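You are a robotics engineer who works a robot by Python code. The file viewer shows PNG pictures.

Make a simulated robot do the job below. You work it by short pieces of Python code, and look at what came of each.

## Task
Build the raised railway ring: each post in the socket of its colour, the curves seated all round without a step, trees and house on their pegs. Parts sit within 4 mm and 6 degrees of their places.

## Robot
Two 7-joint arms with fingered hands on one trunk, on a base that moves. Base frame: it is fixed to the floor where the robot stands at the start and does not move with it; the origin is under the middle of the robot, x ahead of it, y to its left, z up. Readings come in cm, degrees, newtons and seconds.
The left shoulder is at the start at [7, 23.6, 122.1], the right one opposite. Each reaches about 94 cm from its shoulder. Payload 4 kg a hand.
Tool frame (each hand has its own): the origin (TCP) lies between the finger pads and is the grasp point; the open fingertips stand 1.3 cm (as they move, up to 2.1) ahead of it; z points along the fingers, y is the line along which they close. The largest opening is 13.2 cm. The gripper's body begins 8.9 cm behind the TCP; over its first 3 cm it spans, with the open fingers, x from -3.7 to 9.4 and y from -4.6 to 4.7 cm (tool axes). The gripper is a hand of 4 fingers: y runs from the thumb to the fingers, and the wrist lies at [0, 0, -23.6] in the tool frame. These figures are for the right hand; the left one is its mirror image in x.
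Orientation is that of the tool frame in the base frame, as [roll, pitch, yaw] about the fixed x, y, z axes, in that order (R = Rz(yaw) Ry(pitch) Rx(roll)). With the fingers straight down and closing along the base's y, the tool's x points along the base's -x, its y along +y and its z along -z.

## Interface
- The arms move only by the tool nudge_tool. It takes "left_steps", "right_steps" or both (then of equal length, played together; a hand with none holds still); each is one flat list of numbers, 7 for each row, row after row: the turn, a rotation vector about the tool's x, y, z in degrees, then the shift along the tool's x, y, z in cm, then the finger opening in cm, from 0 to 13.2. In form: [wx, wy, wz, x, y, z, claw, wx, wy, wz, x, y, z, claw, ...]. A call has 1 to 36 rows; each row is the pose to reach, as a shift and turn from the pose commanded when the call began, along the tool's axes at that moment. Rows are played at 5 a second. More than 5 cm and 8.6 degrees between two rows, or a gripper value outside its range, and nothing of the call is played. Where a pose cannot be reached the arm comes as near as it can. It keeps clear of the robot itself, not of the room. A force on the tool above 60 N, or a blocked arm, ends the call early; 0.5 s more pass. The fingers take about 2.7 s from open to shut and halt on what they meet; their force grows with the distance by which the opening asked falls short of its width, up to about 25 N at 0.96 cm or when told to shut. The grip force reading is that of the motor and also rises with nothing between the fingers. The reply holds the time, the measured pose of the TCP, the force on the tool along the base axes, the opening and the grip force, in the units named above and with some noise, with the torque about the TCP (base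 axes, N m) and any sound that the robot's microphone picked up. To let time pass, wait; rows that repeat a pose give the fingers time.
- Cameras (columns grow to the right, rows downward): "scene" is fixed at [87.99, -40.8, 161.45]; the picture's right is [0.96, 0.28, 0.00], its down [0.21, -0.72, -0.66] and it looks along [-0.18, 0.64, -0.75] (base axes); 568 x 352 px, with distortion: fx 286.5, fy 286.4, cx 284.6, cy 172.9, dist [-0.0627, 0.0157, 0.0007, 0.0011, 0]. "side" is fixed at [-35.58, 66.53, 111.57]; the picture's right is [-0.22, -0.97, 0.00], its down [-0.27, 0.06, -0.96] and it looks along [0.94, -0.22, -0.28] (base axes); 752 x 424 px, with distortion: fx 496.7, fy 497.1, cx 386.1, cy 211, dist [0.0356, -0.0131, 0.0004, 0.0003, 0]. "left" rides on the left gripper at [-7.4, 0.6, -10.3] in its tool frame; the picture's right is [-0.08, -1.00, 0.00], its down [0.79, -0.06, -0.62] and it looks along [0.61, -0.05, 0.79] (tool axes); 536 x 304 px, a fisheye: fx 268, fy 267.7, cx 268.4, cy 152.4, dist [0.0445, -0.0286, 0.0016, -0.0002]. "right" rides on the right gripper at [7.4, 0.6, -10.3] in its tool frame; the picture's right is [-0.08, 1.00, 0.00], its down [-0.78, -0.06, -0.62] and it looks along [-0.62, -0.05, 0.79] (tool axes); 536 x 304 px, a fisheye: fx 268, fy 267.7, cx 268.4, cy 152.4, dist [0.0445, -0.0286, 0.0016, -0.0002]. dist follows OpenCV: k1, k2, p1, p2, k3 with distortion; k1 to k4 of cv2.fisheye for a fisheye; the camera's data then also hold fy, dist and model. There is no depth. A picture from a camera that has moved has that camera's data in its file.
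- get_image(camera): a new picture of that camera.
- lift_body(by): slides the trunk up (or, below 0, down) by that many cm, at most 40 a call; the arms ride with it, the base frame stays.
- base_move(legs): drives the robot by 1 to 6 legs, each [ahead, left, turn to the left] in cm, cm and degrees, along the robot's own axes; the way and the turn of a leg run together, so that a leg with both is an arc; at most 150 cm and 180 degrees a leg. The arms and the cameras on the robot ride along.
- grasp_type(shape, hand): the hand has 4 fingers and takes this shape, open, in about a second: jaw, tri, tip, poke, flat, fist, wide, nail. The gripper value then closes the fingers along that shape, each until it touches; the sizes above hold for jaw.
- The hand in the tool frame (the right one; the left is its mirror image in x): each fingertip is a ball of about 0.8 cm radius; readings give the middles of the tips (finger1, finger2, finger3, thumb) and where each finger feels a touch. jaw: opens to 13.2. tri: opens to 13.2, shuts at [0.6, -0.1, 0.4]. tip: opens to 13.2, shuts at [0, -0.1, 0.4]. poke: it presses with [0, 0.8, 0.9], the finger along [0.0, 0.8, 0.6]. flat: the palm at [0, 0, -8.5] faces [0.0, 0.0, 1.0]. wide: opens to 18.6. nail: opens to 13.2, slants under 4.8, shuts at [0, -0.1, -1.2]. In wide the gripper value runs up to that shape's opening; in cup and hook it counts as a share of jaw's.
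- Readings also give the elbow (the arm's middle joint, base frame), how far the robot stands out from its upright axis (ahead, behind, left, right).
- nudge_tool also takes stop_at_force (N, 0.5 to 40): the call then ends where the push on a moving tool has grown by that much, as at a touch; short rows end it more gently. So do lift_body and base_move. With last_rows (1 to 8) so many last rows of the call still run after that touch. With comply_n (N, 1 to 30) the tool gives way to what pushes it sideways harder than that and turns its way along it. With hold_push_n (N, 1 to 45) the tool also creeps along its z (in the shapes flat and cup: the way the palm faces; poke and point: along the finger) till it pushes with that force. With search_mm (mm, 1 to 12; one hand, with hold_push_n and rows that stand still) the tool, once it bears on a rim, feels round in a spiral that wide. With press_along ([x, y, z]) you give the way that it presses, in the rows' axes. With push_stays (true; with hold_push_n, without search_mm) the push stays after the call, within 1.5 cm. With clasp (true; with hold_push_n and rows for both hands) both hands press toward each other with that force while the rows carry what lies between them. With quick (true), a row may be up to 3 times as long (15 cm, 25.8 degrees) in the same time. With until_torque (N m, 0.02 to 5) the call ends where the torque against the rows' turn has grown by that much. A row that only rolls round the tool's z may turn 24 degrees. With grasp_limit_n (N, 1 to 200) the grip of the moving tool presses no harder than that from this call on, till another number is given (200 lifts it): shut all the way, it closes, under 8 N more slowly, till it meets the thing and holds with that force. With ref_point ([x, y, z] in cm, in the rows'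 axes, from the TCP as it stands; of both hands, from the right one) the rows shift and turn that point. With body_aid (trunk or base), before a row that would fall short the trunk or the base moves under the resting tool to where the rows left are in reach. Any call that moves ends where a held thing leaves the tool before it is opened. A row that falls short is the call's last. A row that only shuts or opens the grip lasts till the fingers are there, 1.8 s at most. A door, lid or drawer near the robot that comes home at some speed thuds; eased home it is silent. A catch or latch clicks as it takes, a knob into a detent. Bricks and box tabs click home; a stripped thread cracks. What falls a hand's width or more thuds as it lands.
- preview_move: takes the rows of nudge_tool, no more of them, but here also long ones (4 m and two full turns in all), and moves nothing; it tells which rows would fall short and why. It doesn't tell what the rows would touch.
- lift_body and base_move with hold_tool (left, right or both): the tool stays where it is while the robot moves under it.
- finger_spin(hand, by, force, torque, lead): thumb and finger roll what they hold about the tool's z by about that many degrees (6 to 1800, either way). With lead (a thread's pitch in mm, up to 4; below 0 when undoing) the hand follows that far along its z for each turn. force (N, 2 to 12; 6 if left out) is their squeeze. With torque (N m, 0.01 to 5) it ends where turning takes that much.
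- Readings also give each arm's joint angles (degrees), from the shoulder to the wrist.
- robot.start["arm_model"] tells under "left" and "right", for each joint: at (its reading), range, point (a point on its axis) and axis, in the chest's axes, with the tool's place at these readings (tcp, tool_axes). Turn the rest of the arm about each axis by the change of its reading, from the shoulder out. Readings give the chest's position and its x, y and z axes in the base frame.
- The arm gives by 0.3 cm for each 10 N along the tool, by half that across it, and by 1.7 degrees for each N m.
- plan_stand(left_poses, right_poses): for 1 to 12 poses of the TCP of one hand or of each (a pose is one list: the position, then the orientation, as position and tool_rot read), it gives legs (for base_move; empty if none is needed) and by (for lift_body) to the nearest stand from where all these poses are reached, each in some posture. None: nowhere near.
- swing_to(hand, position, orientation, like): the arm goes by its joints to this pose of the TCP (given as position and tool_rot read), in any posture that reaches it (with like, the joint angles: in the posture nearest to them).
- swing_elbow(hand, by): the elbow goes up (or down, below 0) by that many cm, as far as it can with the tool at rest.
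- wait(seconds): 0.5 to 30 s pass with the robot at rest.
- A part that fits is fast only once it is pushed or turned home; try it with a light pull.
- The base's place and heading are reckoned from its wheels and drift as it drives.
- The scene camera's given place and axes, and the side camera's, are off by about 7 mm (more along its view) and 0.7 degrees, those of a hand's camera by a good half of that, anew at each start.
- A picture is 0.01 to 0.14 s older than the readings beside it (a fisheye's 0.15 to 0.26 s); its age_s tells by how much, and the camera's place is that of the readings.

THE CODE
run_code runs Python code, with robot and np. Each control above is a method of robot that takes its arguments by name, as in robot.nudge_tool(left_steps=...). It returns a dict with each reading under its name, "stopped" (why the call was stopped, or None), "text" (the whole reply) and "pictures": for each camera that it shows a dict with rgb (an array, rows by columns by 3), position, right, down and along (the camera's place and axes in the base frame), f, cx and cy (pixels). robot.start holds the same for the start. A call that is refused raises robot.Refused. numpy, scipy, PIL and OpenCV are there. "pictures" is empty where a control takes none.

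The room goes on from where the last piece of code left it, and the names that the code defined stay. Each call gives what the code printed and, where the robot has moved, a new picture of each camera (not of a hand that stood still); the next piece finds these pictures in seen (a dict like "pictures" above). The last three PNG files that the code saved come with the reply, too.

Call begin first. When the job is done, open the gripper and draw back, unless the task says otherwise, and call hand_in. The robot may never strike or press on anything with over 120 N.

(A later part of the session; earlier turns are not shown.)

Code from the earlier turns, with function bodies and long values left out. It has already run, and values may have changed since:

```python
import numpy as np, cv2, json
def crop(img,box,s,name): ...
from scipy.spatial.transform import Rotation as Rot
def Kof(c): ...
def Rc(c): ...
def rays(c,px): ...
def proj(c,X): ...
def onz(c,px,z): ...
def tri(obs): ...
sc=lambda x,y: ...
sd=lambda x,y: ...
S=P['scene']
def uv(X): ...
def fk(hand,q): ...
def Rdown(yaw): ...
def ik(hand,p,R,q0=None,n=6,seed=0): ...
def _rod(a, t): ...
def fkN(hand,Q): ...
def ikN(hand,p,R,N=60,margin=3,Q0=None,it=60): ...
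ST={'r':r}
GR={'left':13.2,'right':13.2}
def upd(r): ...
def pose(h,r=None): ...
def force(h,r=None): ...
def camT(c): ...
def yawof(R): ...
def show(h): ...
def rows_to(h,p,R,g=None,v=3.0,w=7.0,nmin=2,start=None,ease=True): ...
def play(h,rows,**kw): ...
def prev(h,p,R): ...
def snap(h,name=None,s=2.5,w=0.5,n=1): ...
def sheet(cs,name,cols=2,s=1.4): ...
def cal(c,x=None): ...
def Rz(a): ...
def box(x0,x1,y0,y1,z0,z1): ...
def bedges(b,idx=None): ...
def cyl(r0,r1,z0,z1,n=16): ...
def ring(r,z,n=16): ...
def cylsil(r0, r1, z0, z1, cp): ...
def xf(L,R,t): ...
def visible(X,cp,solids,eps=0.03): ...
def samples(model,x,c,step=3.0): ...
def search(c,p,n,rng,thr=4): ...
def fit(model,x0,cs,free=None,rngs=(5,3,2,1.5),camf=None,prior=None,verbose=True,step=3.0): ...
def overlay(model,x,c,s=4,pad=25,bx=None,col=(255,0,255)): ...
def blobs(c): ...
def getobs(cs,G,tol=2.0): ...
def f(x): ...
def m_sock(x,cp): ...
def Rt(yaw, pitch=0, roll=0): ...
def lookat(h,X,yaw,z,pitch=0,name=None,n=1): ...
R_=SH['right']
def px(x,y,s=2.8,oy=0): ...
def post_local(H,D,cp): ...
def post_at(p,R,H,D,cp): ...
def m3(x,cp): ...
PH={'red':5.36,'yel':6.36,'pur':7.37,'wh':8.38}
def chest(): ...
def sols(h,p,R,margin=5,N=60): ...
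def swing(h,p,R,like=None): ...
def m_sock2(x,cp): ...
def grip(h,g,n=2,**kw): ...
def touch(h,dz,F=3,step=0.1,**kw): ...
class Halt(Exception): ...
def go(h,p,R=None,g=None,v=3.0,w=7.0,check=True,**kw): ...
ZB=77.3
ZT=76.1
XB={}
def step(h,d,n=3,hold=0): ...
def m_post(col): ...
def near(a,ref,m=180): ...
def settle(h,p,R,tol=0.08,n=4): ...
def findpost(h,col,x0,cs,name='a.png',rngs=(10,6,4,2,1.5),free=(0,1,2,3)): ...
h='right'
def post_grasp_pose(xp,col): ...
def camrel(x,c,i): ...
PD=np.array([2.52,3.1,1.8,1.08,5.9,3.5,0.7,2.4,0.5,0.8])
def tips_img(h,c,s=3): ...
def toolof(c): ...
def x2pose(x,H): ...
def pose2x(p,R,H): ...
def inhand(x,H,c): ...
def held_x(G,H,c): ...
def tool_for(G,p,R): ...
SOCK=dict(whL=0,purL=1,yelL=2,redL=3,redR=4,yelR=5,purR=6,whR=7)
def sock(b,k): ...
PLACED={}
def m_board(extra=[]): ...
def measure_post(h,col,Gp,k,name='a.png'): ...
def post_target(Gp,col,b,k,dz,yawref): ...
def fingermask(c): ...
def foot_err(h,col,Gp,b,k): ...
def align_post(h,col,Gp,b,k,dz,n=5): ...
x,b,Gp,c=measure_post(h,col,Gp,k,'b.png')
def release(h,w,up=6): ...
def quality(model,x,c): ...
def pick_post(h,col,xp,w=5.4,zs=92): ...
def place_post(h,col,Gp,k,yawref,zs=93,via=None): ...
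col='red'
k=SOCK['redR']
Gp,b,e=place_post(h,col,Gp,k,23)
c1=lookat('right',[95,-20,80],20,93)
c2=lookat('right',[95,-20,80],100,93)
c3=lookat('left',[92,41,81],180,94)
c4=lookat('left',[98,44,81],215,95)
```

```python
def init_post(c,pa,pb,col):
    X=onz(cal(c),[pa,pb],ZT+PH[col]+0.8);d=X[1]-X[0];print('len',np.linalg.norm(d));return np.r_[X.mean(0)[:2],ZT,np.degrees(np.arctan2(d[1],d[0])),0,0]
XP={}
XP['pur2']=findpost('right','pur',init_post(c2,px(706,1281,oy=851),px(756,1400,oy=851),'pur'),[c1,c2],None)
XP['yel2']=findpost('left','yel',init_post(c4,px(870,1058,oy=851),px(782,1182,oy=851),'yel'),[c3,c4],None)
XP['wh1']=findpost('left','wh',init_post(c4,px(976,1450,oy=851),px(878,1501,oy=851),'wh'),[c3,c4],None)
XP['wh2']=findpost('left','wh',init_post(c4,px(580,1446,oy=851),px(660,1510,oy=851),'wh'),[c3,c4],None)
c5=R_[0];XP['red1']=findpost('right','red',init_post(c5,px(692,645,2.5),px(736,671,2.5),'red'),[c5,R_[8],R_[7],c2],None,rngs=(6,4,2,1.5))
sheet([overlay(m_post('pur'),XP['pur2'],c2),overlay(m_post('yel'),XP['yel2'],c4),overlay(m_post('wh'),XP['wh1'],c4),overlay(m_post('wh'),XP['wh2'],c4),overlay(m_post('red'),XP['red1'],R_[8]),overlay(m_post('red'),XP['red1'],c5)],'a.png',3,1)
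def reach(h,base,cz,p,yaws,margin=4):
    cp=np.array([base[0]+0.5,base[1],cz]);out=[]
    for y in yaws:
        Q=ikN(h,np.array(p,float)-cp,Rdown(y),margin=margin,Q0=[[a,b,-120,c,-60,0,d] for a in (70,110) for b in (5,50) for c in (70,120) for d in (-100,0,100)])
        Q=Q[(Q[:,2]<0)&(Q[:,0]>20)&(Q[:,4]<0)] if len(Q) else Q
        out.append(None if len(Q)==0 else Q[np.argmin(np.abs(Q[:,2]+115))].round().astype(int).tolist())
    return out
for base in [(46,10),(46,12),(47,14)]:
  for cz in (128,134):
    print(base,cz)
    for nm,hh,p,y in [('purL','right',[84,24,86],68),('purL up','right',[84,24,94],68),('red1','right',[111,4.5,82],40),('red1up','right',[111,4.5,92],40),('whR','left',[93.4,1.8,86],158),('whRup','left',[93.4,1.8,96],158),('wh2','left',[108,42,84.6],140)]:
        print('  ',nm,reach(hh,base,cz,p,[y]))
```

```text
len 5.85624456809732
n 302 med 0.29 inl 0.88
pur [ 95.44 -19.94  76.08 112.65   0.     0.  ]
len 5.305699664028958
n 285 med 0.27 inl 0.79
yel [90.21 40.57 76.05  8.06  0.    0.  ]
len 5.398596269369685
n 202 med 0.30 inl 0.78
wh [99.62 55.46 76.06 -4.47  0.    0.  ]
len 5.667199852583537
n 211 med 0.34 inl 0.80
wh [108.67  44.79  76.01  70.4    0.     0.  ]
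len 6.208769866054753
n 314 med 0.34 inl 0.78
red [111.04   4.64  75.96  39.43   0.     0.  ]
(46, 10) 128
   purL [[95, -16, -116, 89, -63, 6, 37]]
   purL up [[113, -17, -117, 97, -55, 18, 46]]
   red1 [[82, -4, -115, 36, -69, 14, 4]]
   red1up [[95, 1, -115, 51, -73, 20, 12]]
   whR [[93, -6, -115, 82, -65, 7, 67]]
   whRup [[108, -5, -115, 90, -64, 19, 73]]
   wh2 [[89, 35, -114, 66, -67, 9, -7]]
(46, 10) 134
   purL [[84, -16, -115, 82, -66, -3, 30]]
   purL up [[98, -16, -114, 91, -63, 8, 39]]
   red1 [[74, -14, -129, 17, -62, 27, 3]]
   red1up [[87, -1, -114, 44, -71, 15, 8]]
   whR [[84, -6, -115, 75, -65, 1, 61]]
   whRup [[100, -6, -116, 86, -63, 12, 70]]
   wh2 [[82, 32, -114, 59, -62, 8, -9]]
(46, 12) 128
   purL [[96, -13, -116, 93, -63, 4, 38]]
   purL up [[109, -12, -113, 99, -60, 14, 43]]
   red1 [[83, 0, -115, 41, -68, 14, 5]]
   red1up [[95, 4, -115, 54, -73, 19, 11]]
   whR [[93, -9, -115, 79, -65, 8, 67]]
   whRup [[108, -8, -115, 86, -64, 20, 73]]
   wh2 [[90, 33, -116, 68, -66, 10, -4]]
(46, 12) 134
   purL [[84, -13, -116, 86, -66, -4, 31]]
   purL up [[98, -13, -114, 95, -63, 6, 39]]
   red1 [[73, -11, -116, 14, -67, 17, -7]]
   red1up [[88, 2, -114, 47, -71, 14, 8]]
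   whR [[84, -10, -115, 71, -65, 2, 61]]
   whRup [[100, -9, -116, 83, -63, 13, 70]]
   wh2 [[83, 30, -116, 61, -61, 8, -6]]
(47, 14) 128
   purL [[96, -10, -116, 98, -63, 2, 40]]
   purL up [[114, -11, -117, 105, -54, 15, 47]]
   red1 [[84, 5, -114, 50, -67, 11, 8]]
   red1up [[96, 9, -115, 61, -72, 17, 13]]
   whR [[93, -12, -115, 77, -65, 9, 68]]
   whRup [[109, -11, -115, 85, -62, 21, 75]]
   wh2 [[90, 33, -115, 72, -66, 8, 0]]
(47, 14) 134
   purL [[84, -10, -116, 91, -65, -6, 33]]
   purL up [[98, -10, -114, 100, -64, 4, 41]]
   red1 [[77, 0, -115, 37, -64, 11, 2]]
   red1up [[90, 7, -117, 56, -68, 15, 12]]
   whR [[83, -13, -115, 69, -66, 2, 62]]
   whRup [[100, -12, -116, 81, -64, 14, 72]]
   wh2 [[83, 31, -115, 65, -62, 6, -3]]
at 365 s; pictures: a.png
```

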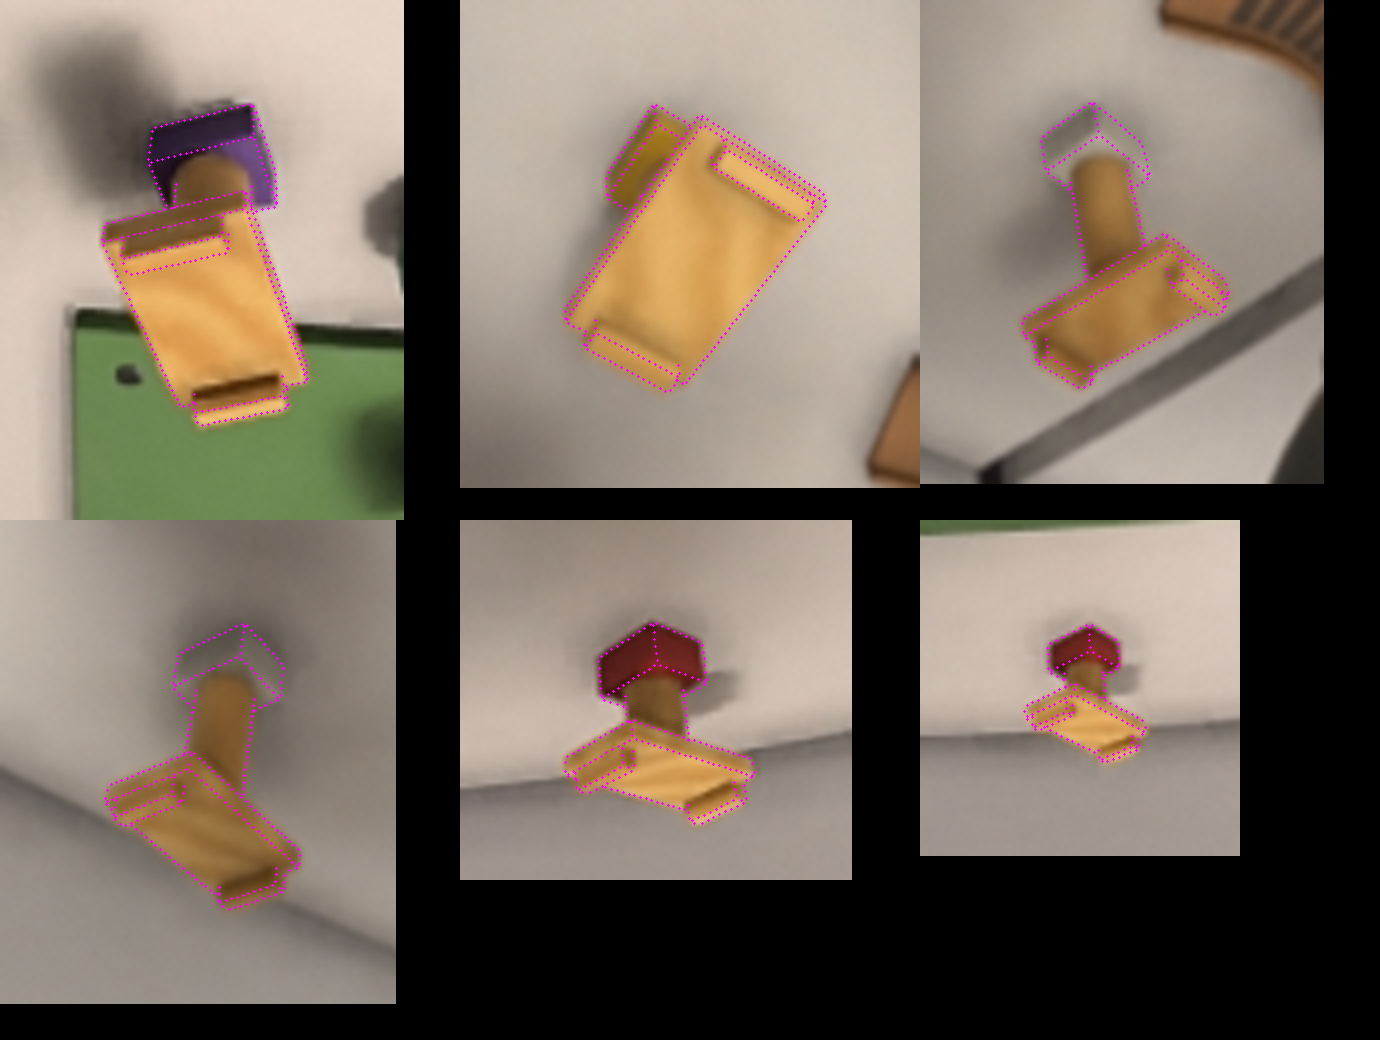

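```python
h='left';col='yel';x0=XP['yel2'].copy();x0[3]+=180;x0[2]=ZT
Gp=pick_post(h,col,x0)
k=SOCK['yelL'];Gp,b,e=place_post(h,col,Gp,k,113)
```

```text
n 176 med 0.31 inl 0.93
yel [ 90.01  40.72  76.17 187.99   0.     0.  ]
(186, 0.85)
n 226 med 0.34 inl 0.90
yel [ 90.01  40.42  76.04 187.92   0.     0.  ]
(249, 0.82)
left p [90.02 40.45 82.62] yaw -172.2 z [-0.  -0.4] w 3.15 gf 12.2 F [-0.2 -0.5 -0.4] q [  82.   40. -124.   77.  -50.    2.   47.]
[[-2.27, 1.71, 0.52], [-0.04, 1.67, 0.47], [2.26, 1.64, 0.45], [0.08, -1.92, 0.44]]
n 210 med 0.24 inl 0.81
yel [ 90.08  40.43  76.11 188.17  -2.1    0.4 ]
n 227 med 0.24 inl 0.89
n 349 med 0.34 inl 0.73
board- [-0.17 -0.06  0.   -0.11] | foot err rad,tan,z [0.08 0.29 1.82] yaw err -0.4 tilt [ 2.73 -1.54]
aligned [-0.08 -0.05  1.3 ]
n 226 med 0.27 inl 0.91
n 351 med 0.35 inl 0.72
board- [-0.1   0.02 -0.17 -0.1 ] | foot err rad,tan,z [-0.18  0.12  1.32] yaw err 0.2 tilt [ 0.06 -0.17]
aligned [-0.08 -0.05  1.05]
STOPPED: stopped in row 5 (left hand): the force on the tool changed by as much as was asked; the commanded pose now lies on the row's line, as far along as the tool got
touch [ 0.04 -0.09  1.02]
STOPPED: stopped in row 10 (left hand): the held thing left the tool; the commanded pose is now the measured one
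search [-0.13  0.13 -2.37]
n 50 med 0.28 inl 0.80
n 366 med 0.33 inl 0.81
board- [-0.16  0.07 -0.01  0.02] | foot err rad,tan,z [-0.    0.39 -2.28] yaw err -1.4 tilt [3.23 1.33]
left p [70.64 23.81 81.23] yaw 112.9 z [ 0.9 -3.6] w 0.01 gf 12.1 F [-0.7 -0.3  0.5] q [  75.   36. -126.  113.  -46.  -27.    0.]
at 410 s; pictures: scene, left, side, a.png, b.png
```

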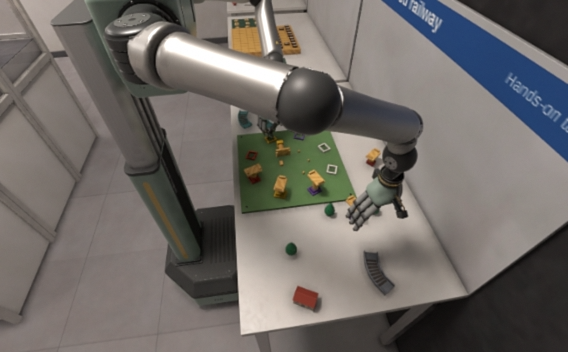

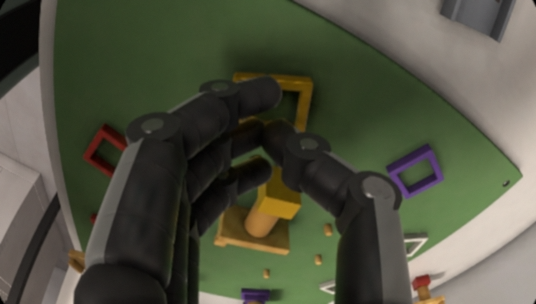

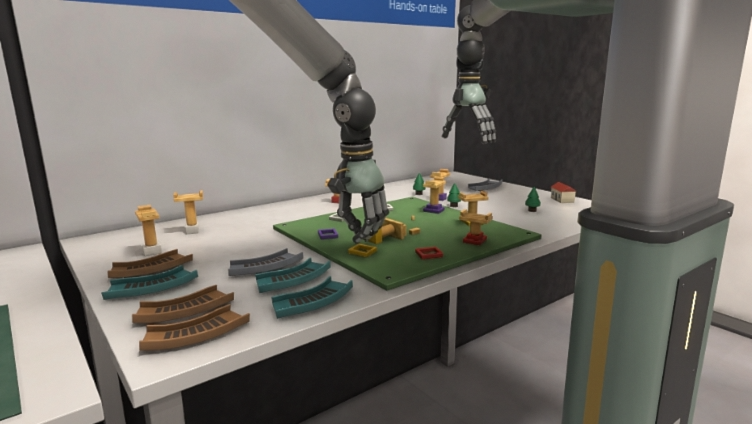

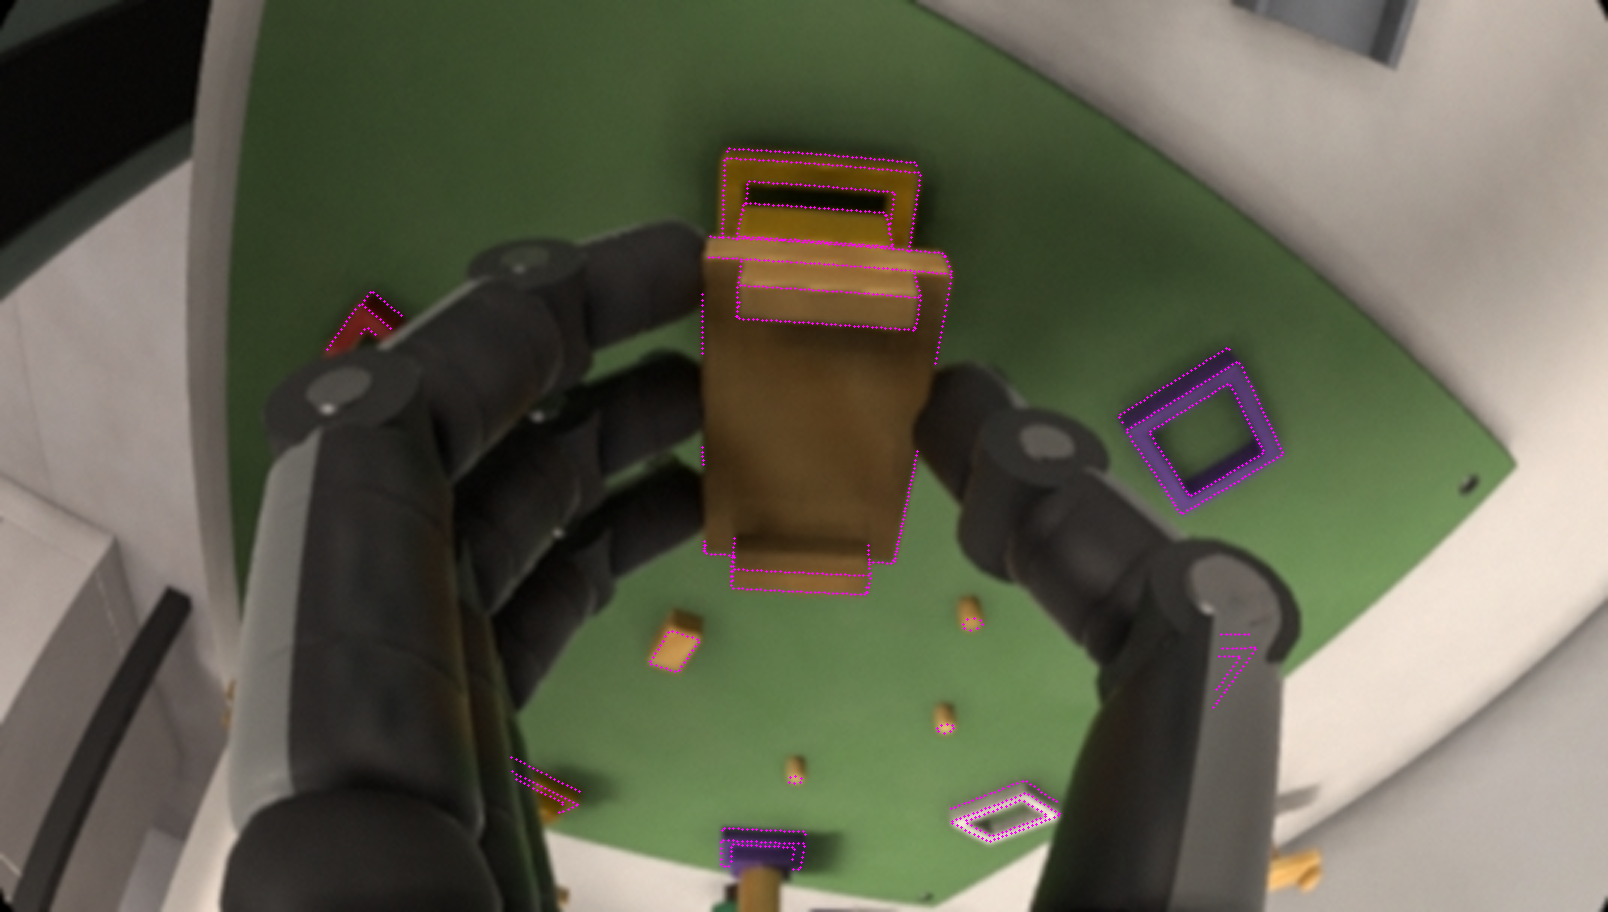

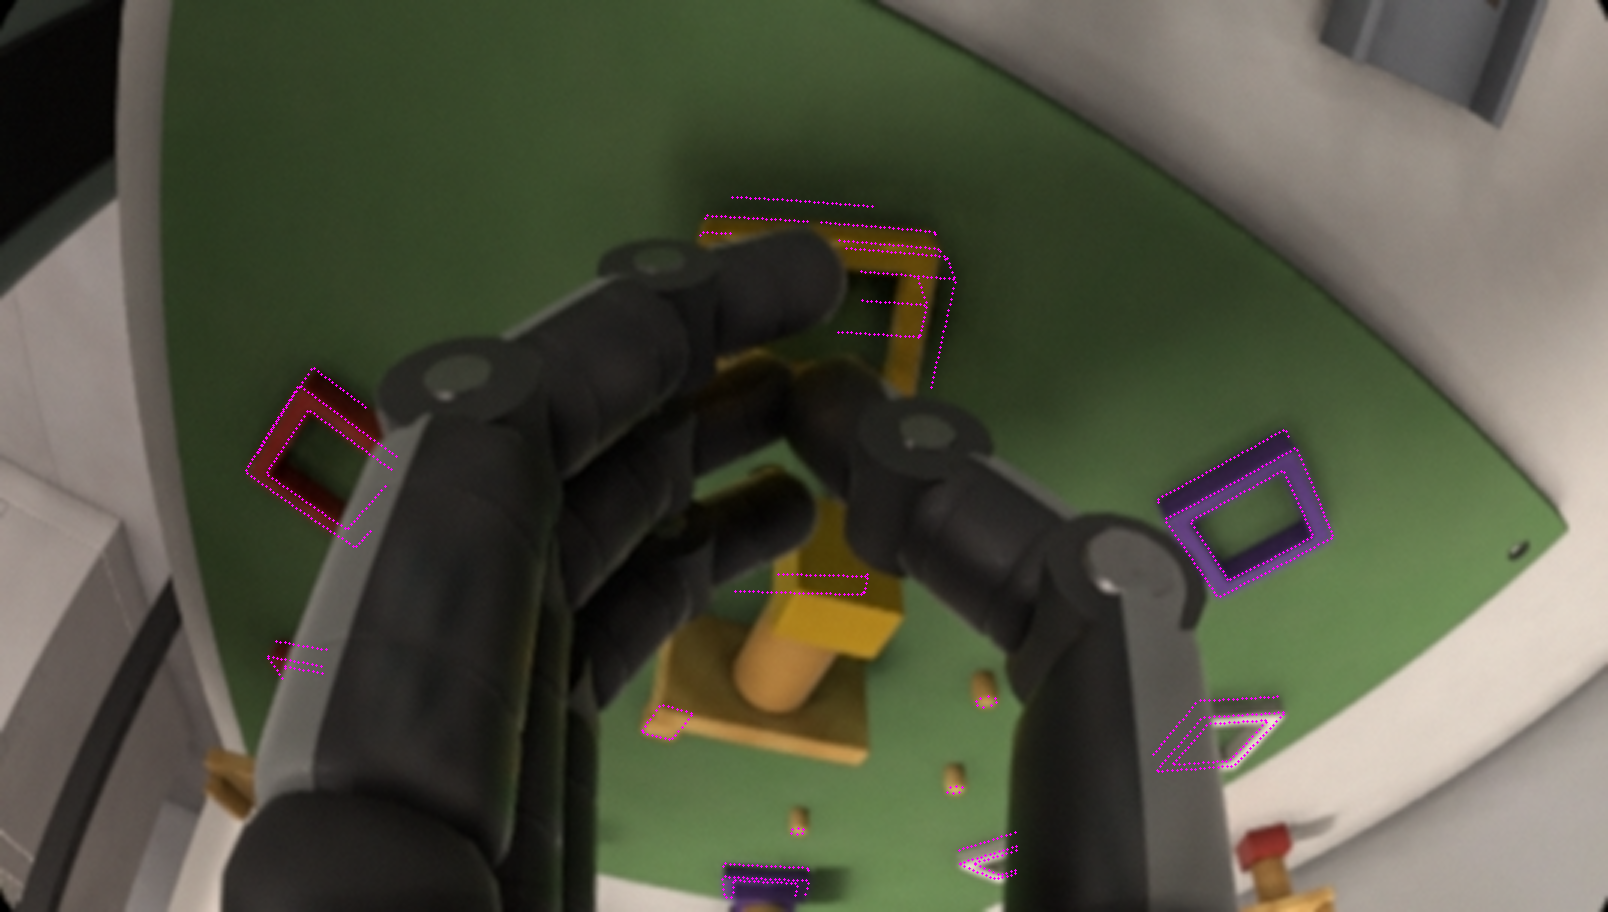

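```python
p,R=pose(h);go(h,p+[0,0,4],R,v=1.5);go(h,p+[0,0,10],113,g=13.2)
c1=lookat('left',[74,16,78],113,89);c2=lookat('left',[74,16,78],200,89);c3=lookat('left',[74,16,78],30,89)
sheet([c1,c2],'a.png',1,2.8);sheet([c3],'b.png',1,2.8)
```

```text
28 left p [69.23 24.26 88.91] yaw 112.8 z [-0.1 -0. ] w 13.17 gf 0.1 F [ 0.1  0.9 -0.4] q [  86.   36. -124.  126.  -61.  -24.   16.]
29 left p [65.74 11.9  89.08] yaw -160.0 z [0.1 0.4] w 13.17 gf 0.1 F [ 0.2 -0.8 -0.4] q [  78.   14. -115.  121.  -72.  -25.  125.]
30 left p [81.74 21.6  88.84] yaw 30.4 z [-0.1 -0.2] w 13.17 gf 0.1 F [-0.3 -0.2 -0.6] q [  91.   27. -124.  104.  -57.   -8.  -75.]
at 425 s; pictures: scene, left, side, a.png, b.png
```

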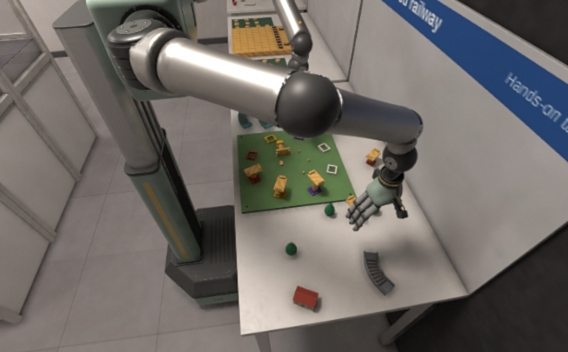

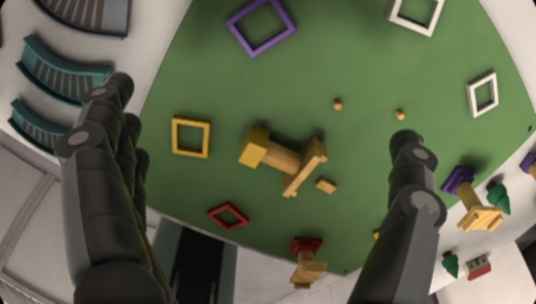

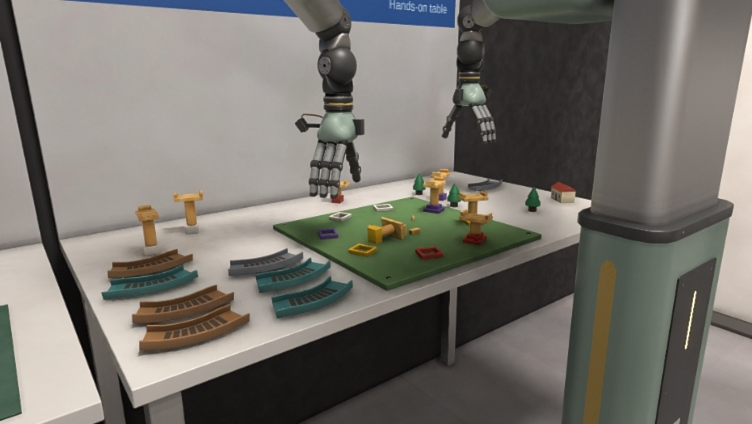

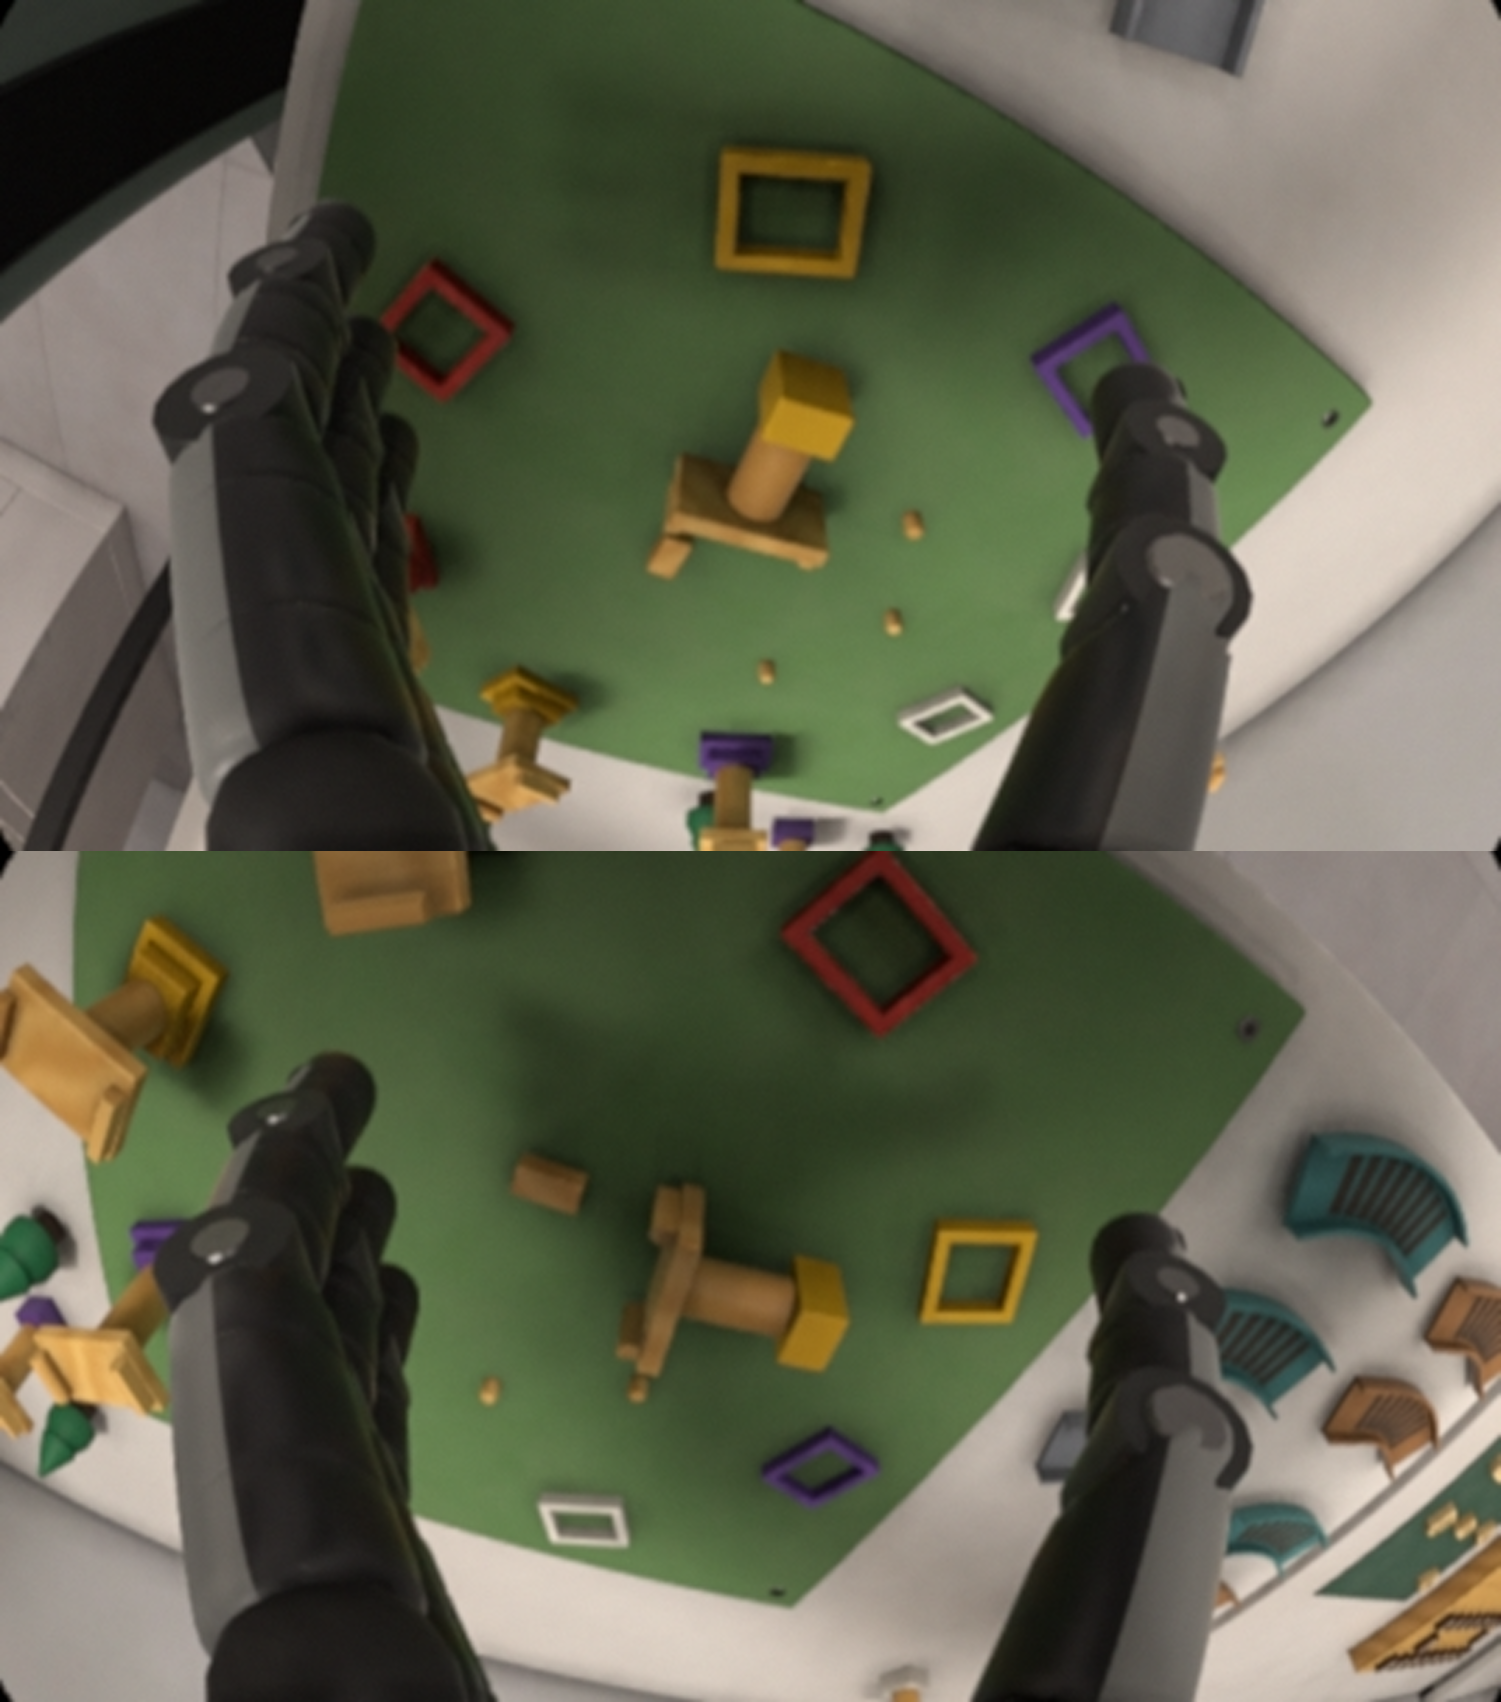

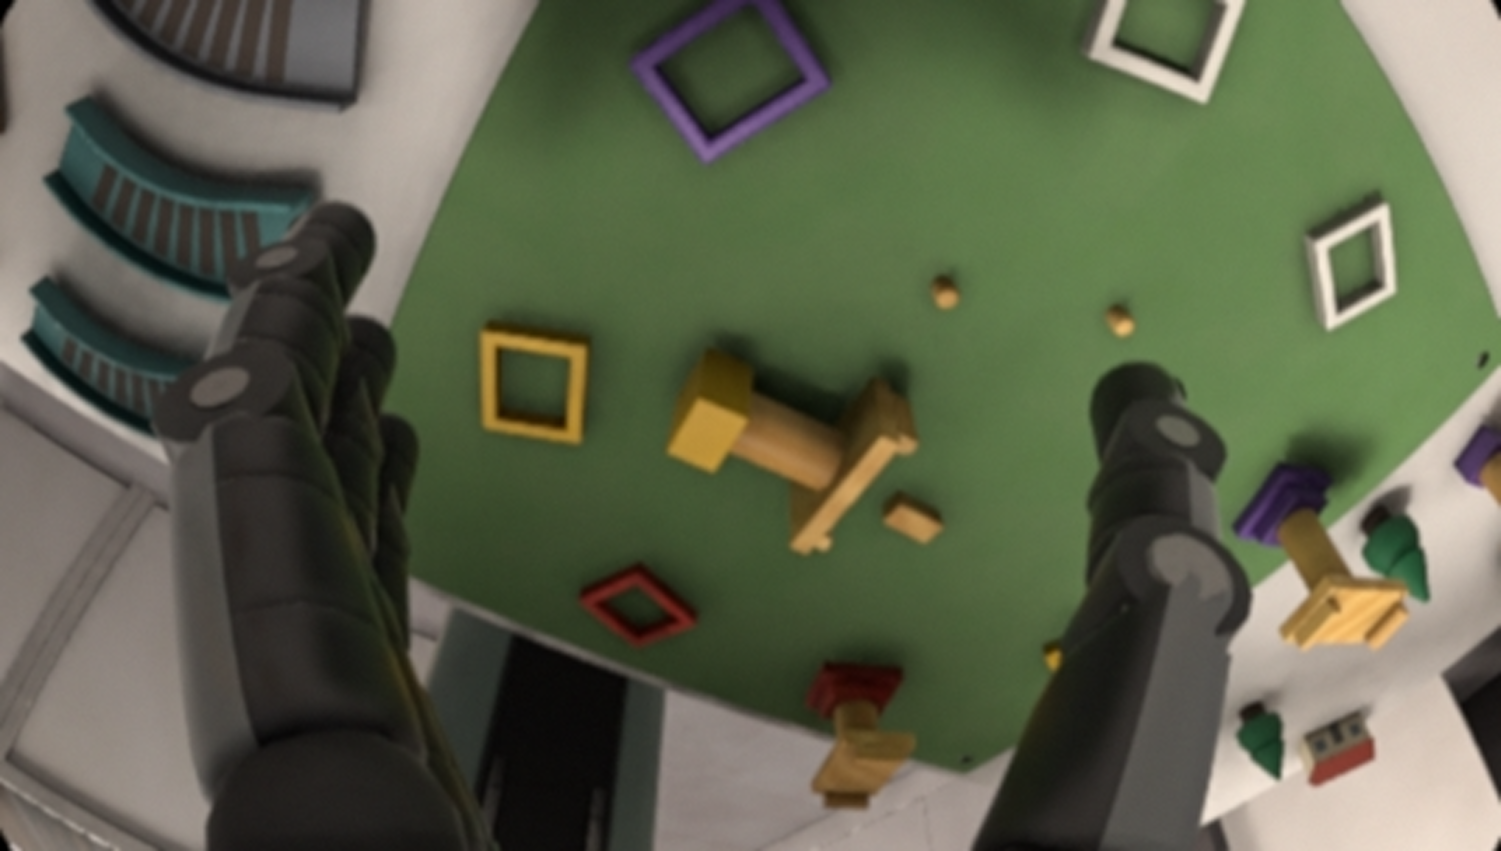

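```python
a=onz(cal(c3),[px(707,433)],ZB+3.1)[0];bb=onz(cal(c3),[px(850,492)],ZB+3.5)[0];print(a,bb)
d=(bb-a)*[1,1,0];d/=np.linalg.norm(d);ex=np.cross(d,[0,0,1.]);R0=np.c_[ex,np.cross(d,ex),d]
def m_free(col,R0):
    def m(x,cp):
        R=Rot.from_rotvec(x[3:6],degrees=True).as_matrix()@R0
        return post_at(x[:3]-R@[0,0,PH[col]],R,PH[col],PD,cp)
    return m
xl_=fit(m_free('yel',R0),np.r_[(bb+0.35*d)[:2],ZB+1.75,0,0,0],[c1,c2,c3],rngs=(6,4,3,2,1.5));print(xl_)
RL=Rot.from_rotvec(xl_[3:6],degrees=True).as_matrix()@R0;print(RL,np.degrees(np.arctan2(RL[1,2],RL[0,2])))
sheet([overlay(m_free('yel',R0),xl_,c) for c in (c1,c2,c3)],'a.png',3,1)
go(h,[76,18,93],96)
r=upd(robot.grasp_type(shape='tip',hand='left'));print(r['left_fingertips'],r['left_width'])
r=grip(h,7.5,8);print(r['left_fingertips'],r['left_width'])
r=grip(h,5.7,6);print(r['left_fingertips'],r['left_width'])
```

```text
[74.62 18.35 80.4 ] [75.47 13.2  80.8 ]
n 471 med 0.44 inl 0.71
[74.9  12.66 78.86 -2.93 -0.42 -3.27]
[[-0.99  0.01  0.11]
 [-0.11 -0.05 -0.99]
 [-0.   -1.    0.05]] -83.80905500104248
[[-2.32, 10.03, -0.95], [0.02, 7.41, 0.59], [2.31, 10.21, -1.05], [0.01, -7.6, 0.35]] 13.18
[[-2.23, 10.24, -1.25], [-0.03, 4.47, 0.59], [2.34, 9.9, -0.9], [0.02, -4.78, 0.33]] 7.52
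[[-2.28, 10.04, -1.09], [-0.06, 3.64, 0.5], [2.26, 9.76, -0.72], [0.05, -3.81, 0.3]] 5.72
at 434 s; pictures: scene, left, side, a.png
```

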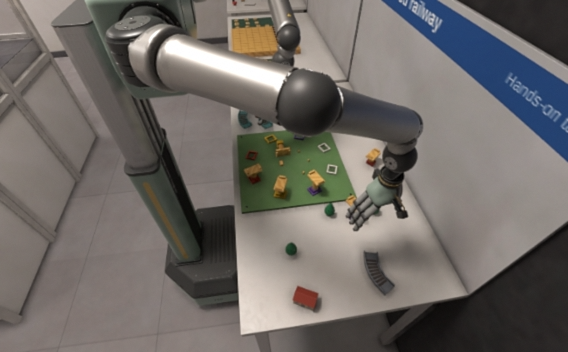

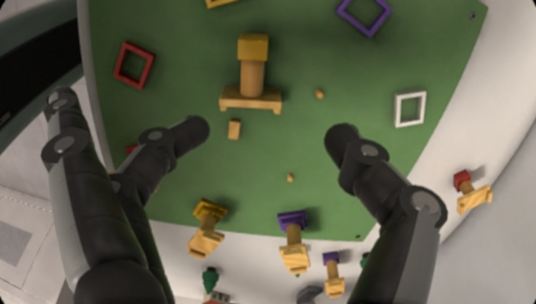

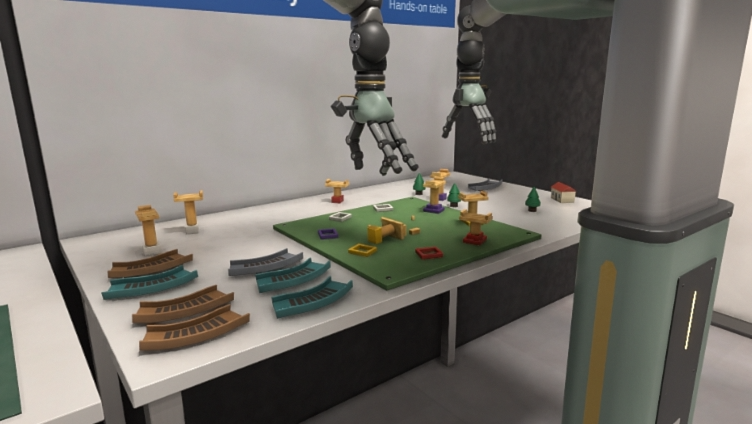

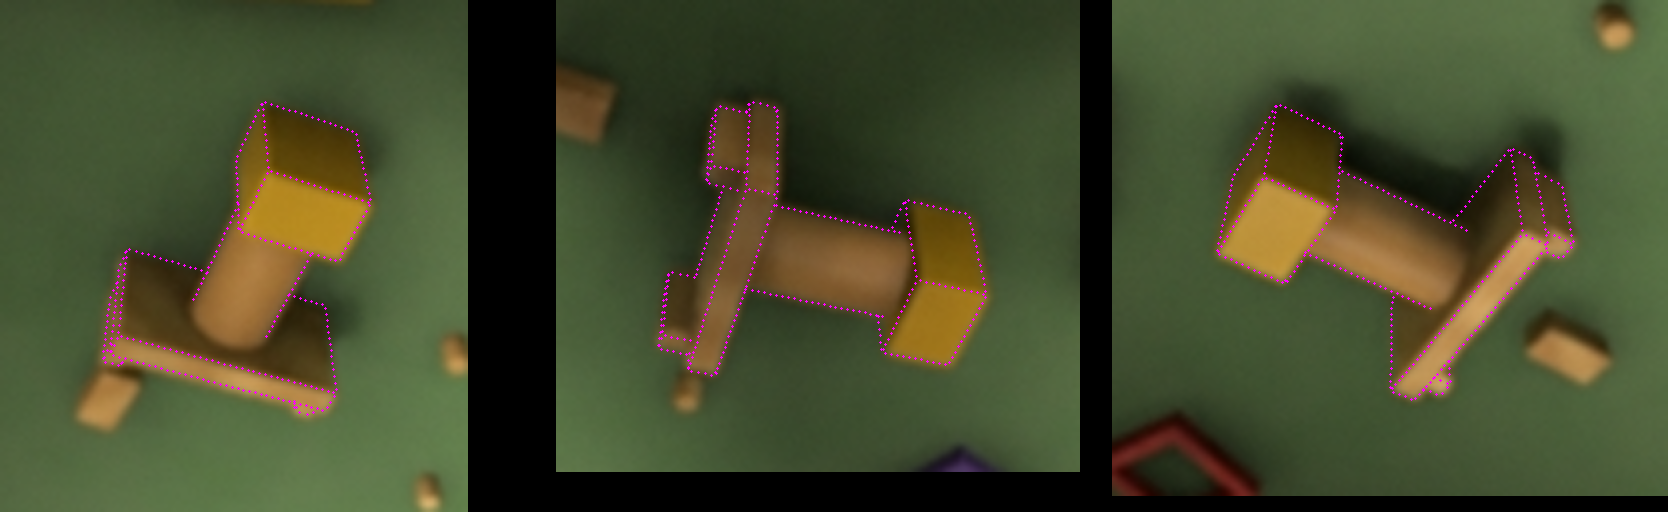

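```python
grip(h,7.6,4)
Rg=Rt(96.2,40);gp=np.array([74.9,12.66,79.0]);pg=gp-Rg@[0,-0.08,0.42]
print(sols('left',pg,Rg,3).round()[:20:3]);print(sols('left',[76,16,84],Rt(96,-47),3).round()[:20:3])
go(h,pg+[0,0,9],Rg);go(h,pg+[0,0,3.5],Rg);c=snap(h);show(h)
x=fit(m_free('yel',R0),xl_,[c],rngs=(4,3,2,1.5));print(x)
sheet([overlay(m_free('yel',R0),x,c,s=3,bx=(0,0,536,304))],'a.png',1,1)
```

```text
[]
[[  78.   42. -144.  102.   10.    8.  -36.]
 [  78.   42. -144.  102.   10.    8.  -36.]
 [  78.   42. -144.  102.   10.    8.  -36.]
 [  40.   54.  -86.  101.  -27.    5.  -57.]
 [  10.   43.  -39.   98.  -55.   -5.  -72.]
 [  14.   46.  -46.   99.  -50.   -2.  -70.]
 [  45.   54.  -92.  101.  -24.    6.  -55.]]
left p [75.85 17.93 93.01] yaw 96.0 z [ 0.1 -0.1] w 7.41 gf 0.1 F [-0.2 -0.6 -1. ] q [  86.   27. -112.  116.  -70.  -14.    2.]
Traceback (most recent call last):
  File "code42", line 5, in <module>
    go(h,pg+[0,0,9],Rg);go(h,pg+[0,0,3.5],Rg);c=snap(h);show(h)
    ~~^^^^^^^^^^^^^^^^^
  File "code23", line 12, in go
    if not t.startswith('every'): show(h);raise Halt(t[:500])
                                          ^^^^^^^^^^^^^^^^^^^
Halt: left hand would fall short: row 8 (row 8: joint 2, 5 at its end (1 is at the shoulder); short by 0.5 cm and 3.0 degrees; no clear posture reaches the last pose from here; it does with the base -7.1 cm ahead and -7.1 to the left; it does with the tool turned by [-5.0, -12.0, -7.0] degrees about the base axes; with body_aid the robot looks for a place from which the rows are in reach)
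left fingertips at the last pose, as now bent (base frame): [[53.5, 38.2, 90.8], [58.8, 40.7, 87.9], [55.6, 35.7,
at 436 s; pictures: scene, left, side
```

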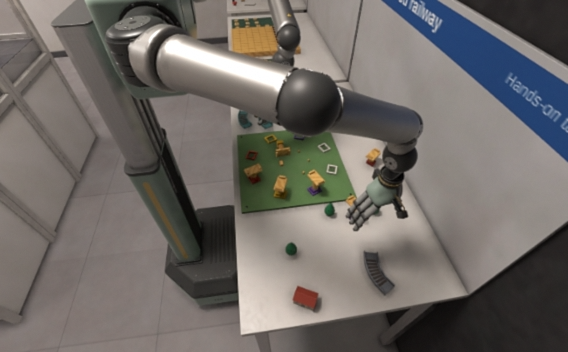

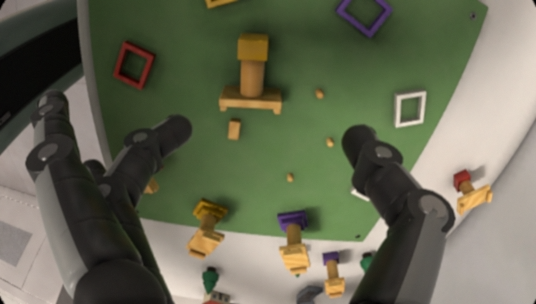

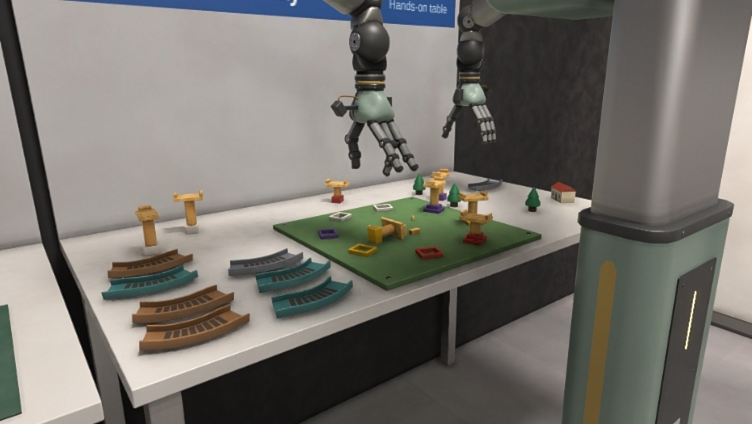

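```python
def good(Q):
    Q=Q[(Q[:,2]<0)&(Q[:,0]>20)] if len(Q) else Q
    return None if len(Q)==0 else Q[np.argmin(np.abs(Q[:,2]+115))].round()
for t in (25,30,35): print('left',t,good(sols('left',pg,Rt(96.2,t),2)),good(sols('left',pg+[0,0,6],Rt(96.2,t),2)))
for t in (35,45,55): print('right cam up',t,good(sols('right',pg,Rt(-83.8,-t),2)),good(sols('right',pg+[0,0,8],Rt(-83.8,-t),2)))
for y in (-83.8,-40,0,40,90): print('right set',y,good(sols('right',[78,6,84],Rt(y,42),2)))
print(good(sols('right',[78,6,92],Rt(-60,0),2)))
```

```text
left 25 [  67.   -9. -121.   68.  -82.  -12.    1.] [  78.   -9. -123.   81.  -82.   -4.    9.]
left 30 [  68.  -16. -129.   62.  -82.   -4.    1.] [  79.  -15. -129.   76.  -82.    3.    9.]
left 35 None None
right cam up 35 [  65.   23. -120.   91.  -20.   -5.  143.] [  70.   28. -113.  104.  -29.   -8.  148.]
right cam up 45 [  59.   27. -118.   88.  -13.    4.  136.] [  66.   33. -114.  102.  -19.   -0.  141.]
right cam up 55 [  54.   29. -115.   83.   -6.   16.  131.] [  61.   36. -113.   98.  -11.   10.  135.]
right set -83.8 None
right set -40 [  45.    2. -116.   85.   57. -113.   -2.]
right set 0 [  52.   21. -116.  107.   -1.  -85.   26.]
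right set 40 [  49.   38. -113.  112.   11.  -47.  -24.]
right set 90 [  60.   40. -108.   98.  -22.   -0.  -44.]
[  79.   13. -104.  100.  -76.  -14.  148.]
at 436 s; pictures: none, as the robot has not moved
```

```python
go('left',[80,44,98],150);r=upd(robot.grasp_type(shape='jaw',hand='left'));GR['left']=13.2
h='right';go(h,[82,-12,96],20);r=upd(robot.grasp_type(shape='tip',hand=h));GR[h]=13.2
go(h,[78,4,95],Rt(-50,-15),g=7.6)
Rg=Rt(-83.8,-45);pg=gp-Rg@[0,-0.08,0.42]
go(h,pg+[0,-2,11],Rg);go(h,pg+[0,-1,4],Rg);c=snap(h);show(h);print(ST['r'][h+'_fingertips'])
x=fit(m_free('yel',R0),xl_,[c],rngs=(4,3,2,1.5));print(x)
sheet([overlay(m_free('yel',R0),x,c,s=3,bx=(0,0,536,304))],'a.png',1,1)
```

```text
right p [75.05 11.49 83.5 ] yaw -83.7 z [-4.3 40.4] w 7.81 gf 0.1 F [ 0.8  0.4 -0.2] q [ 53.  36. -97.  99. -30.  -2. 131.]
[[2.3, 10.21, -1.19], [-0.01, 4.58, 0.52], [-2.25, 10.19, -1.21], [0.0, -4.85, 0.38]]
n 232 med 0.27 inl 0.85
[75.15 12.68 79.09 -1.67 -1.44 -3.03]
at 452 s; pictures: scene, right, left, side, a.png
```

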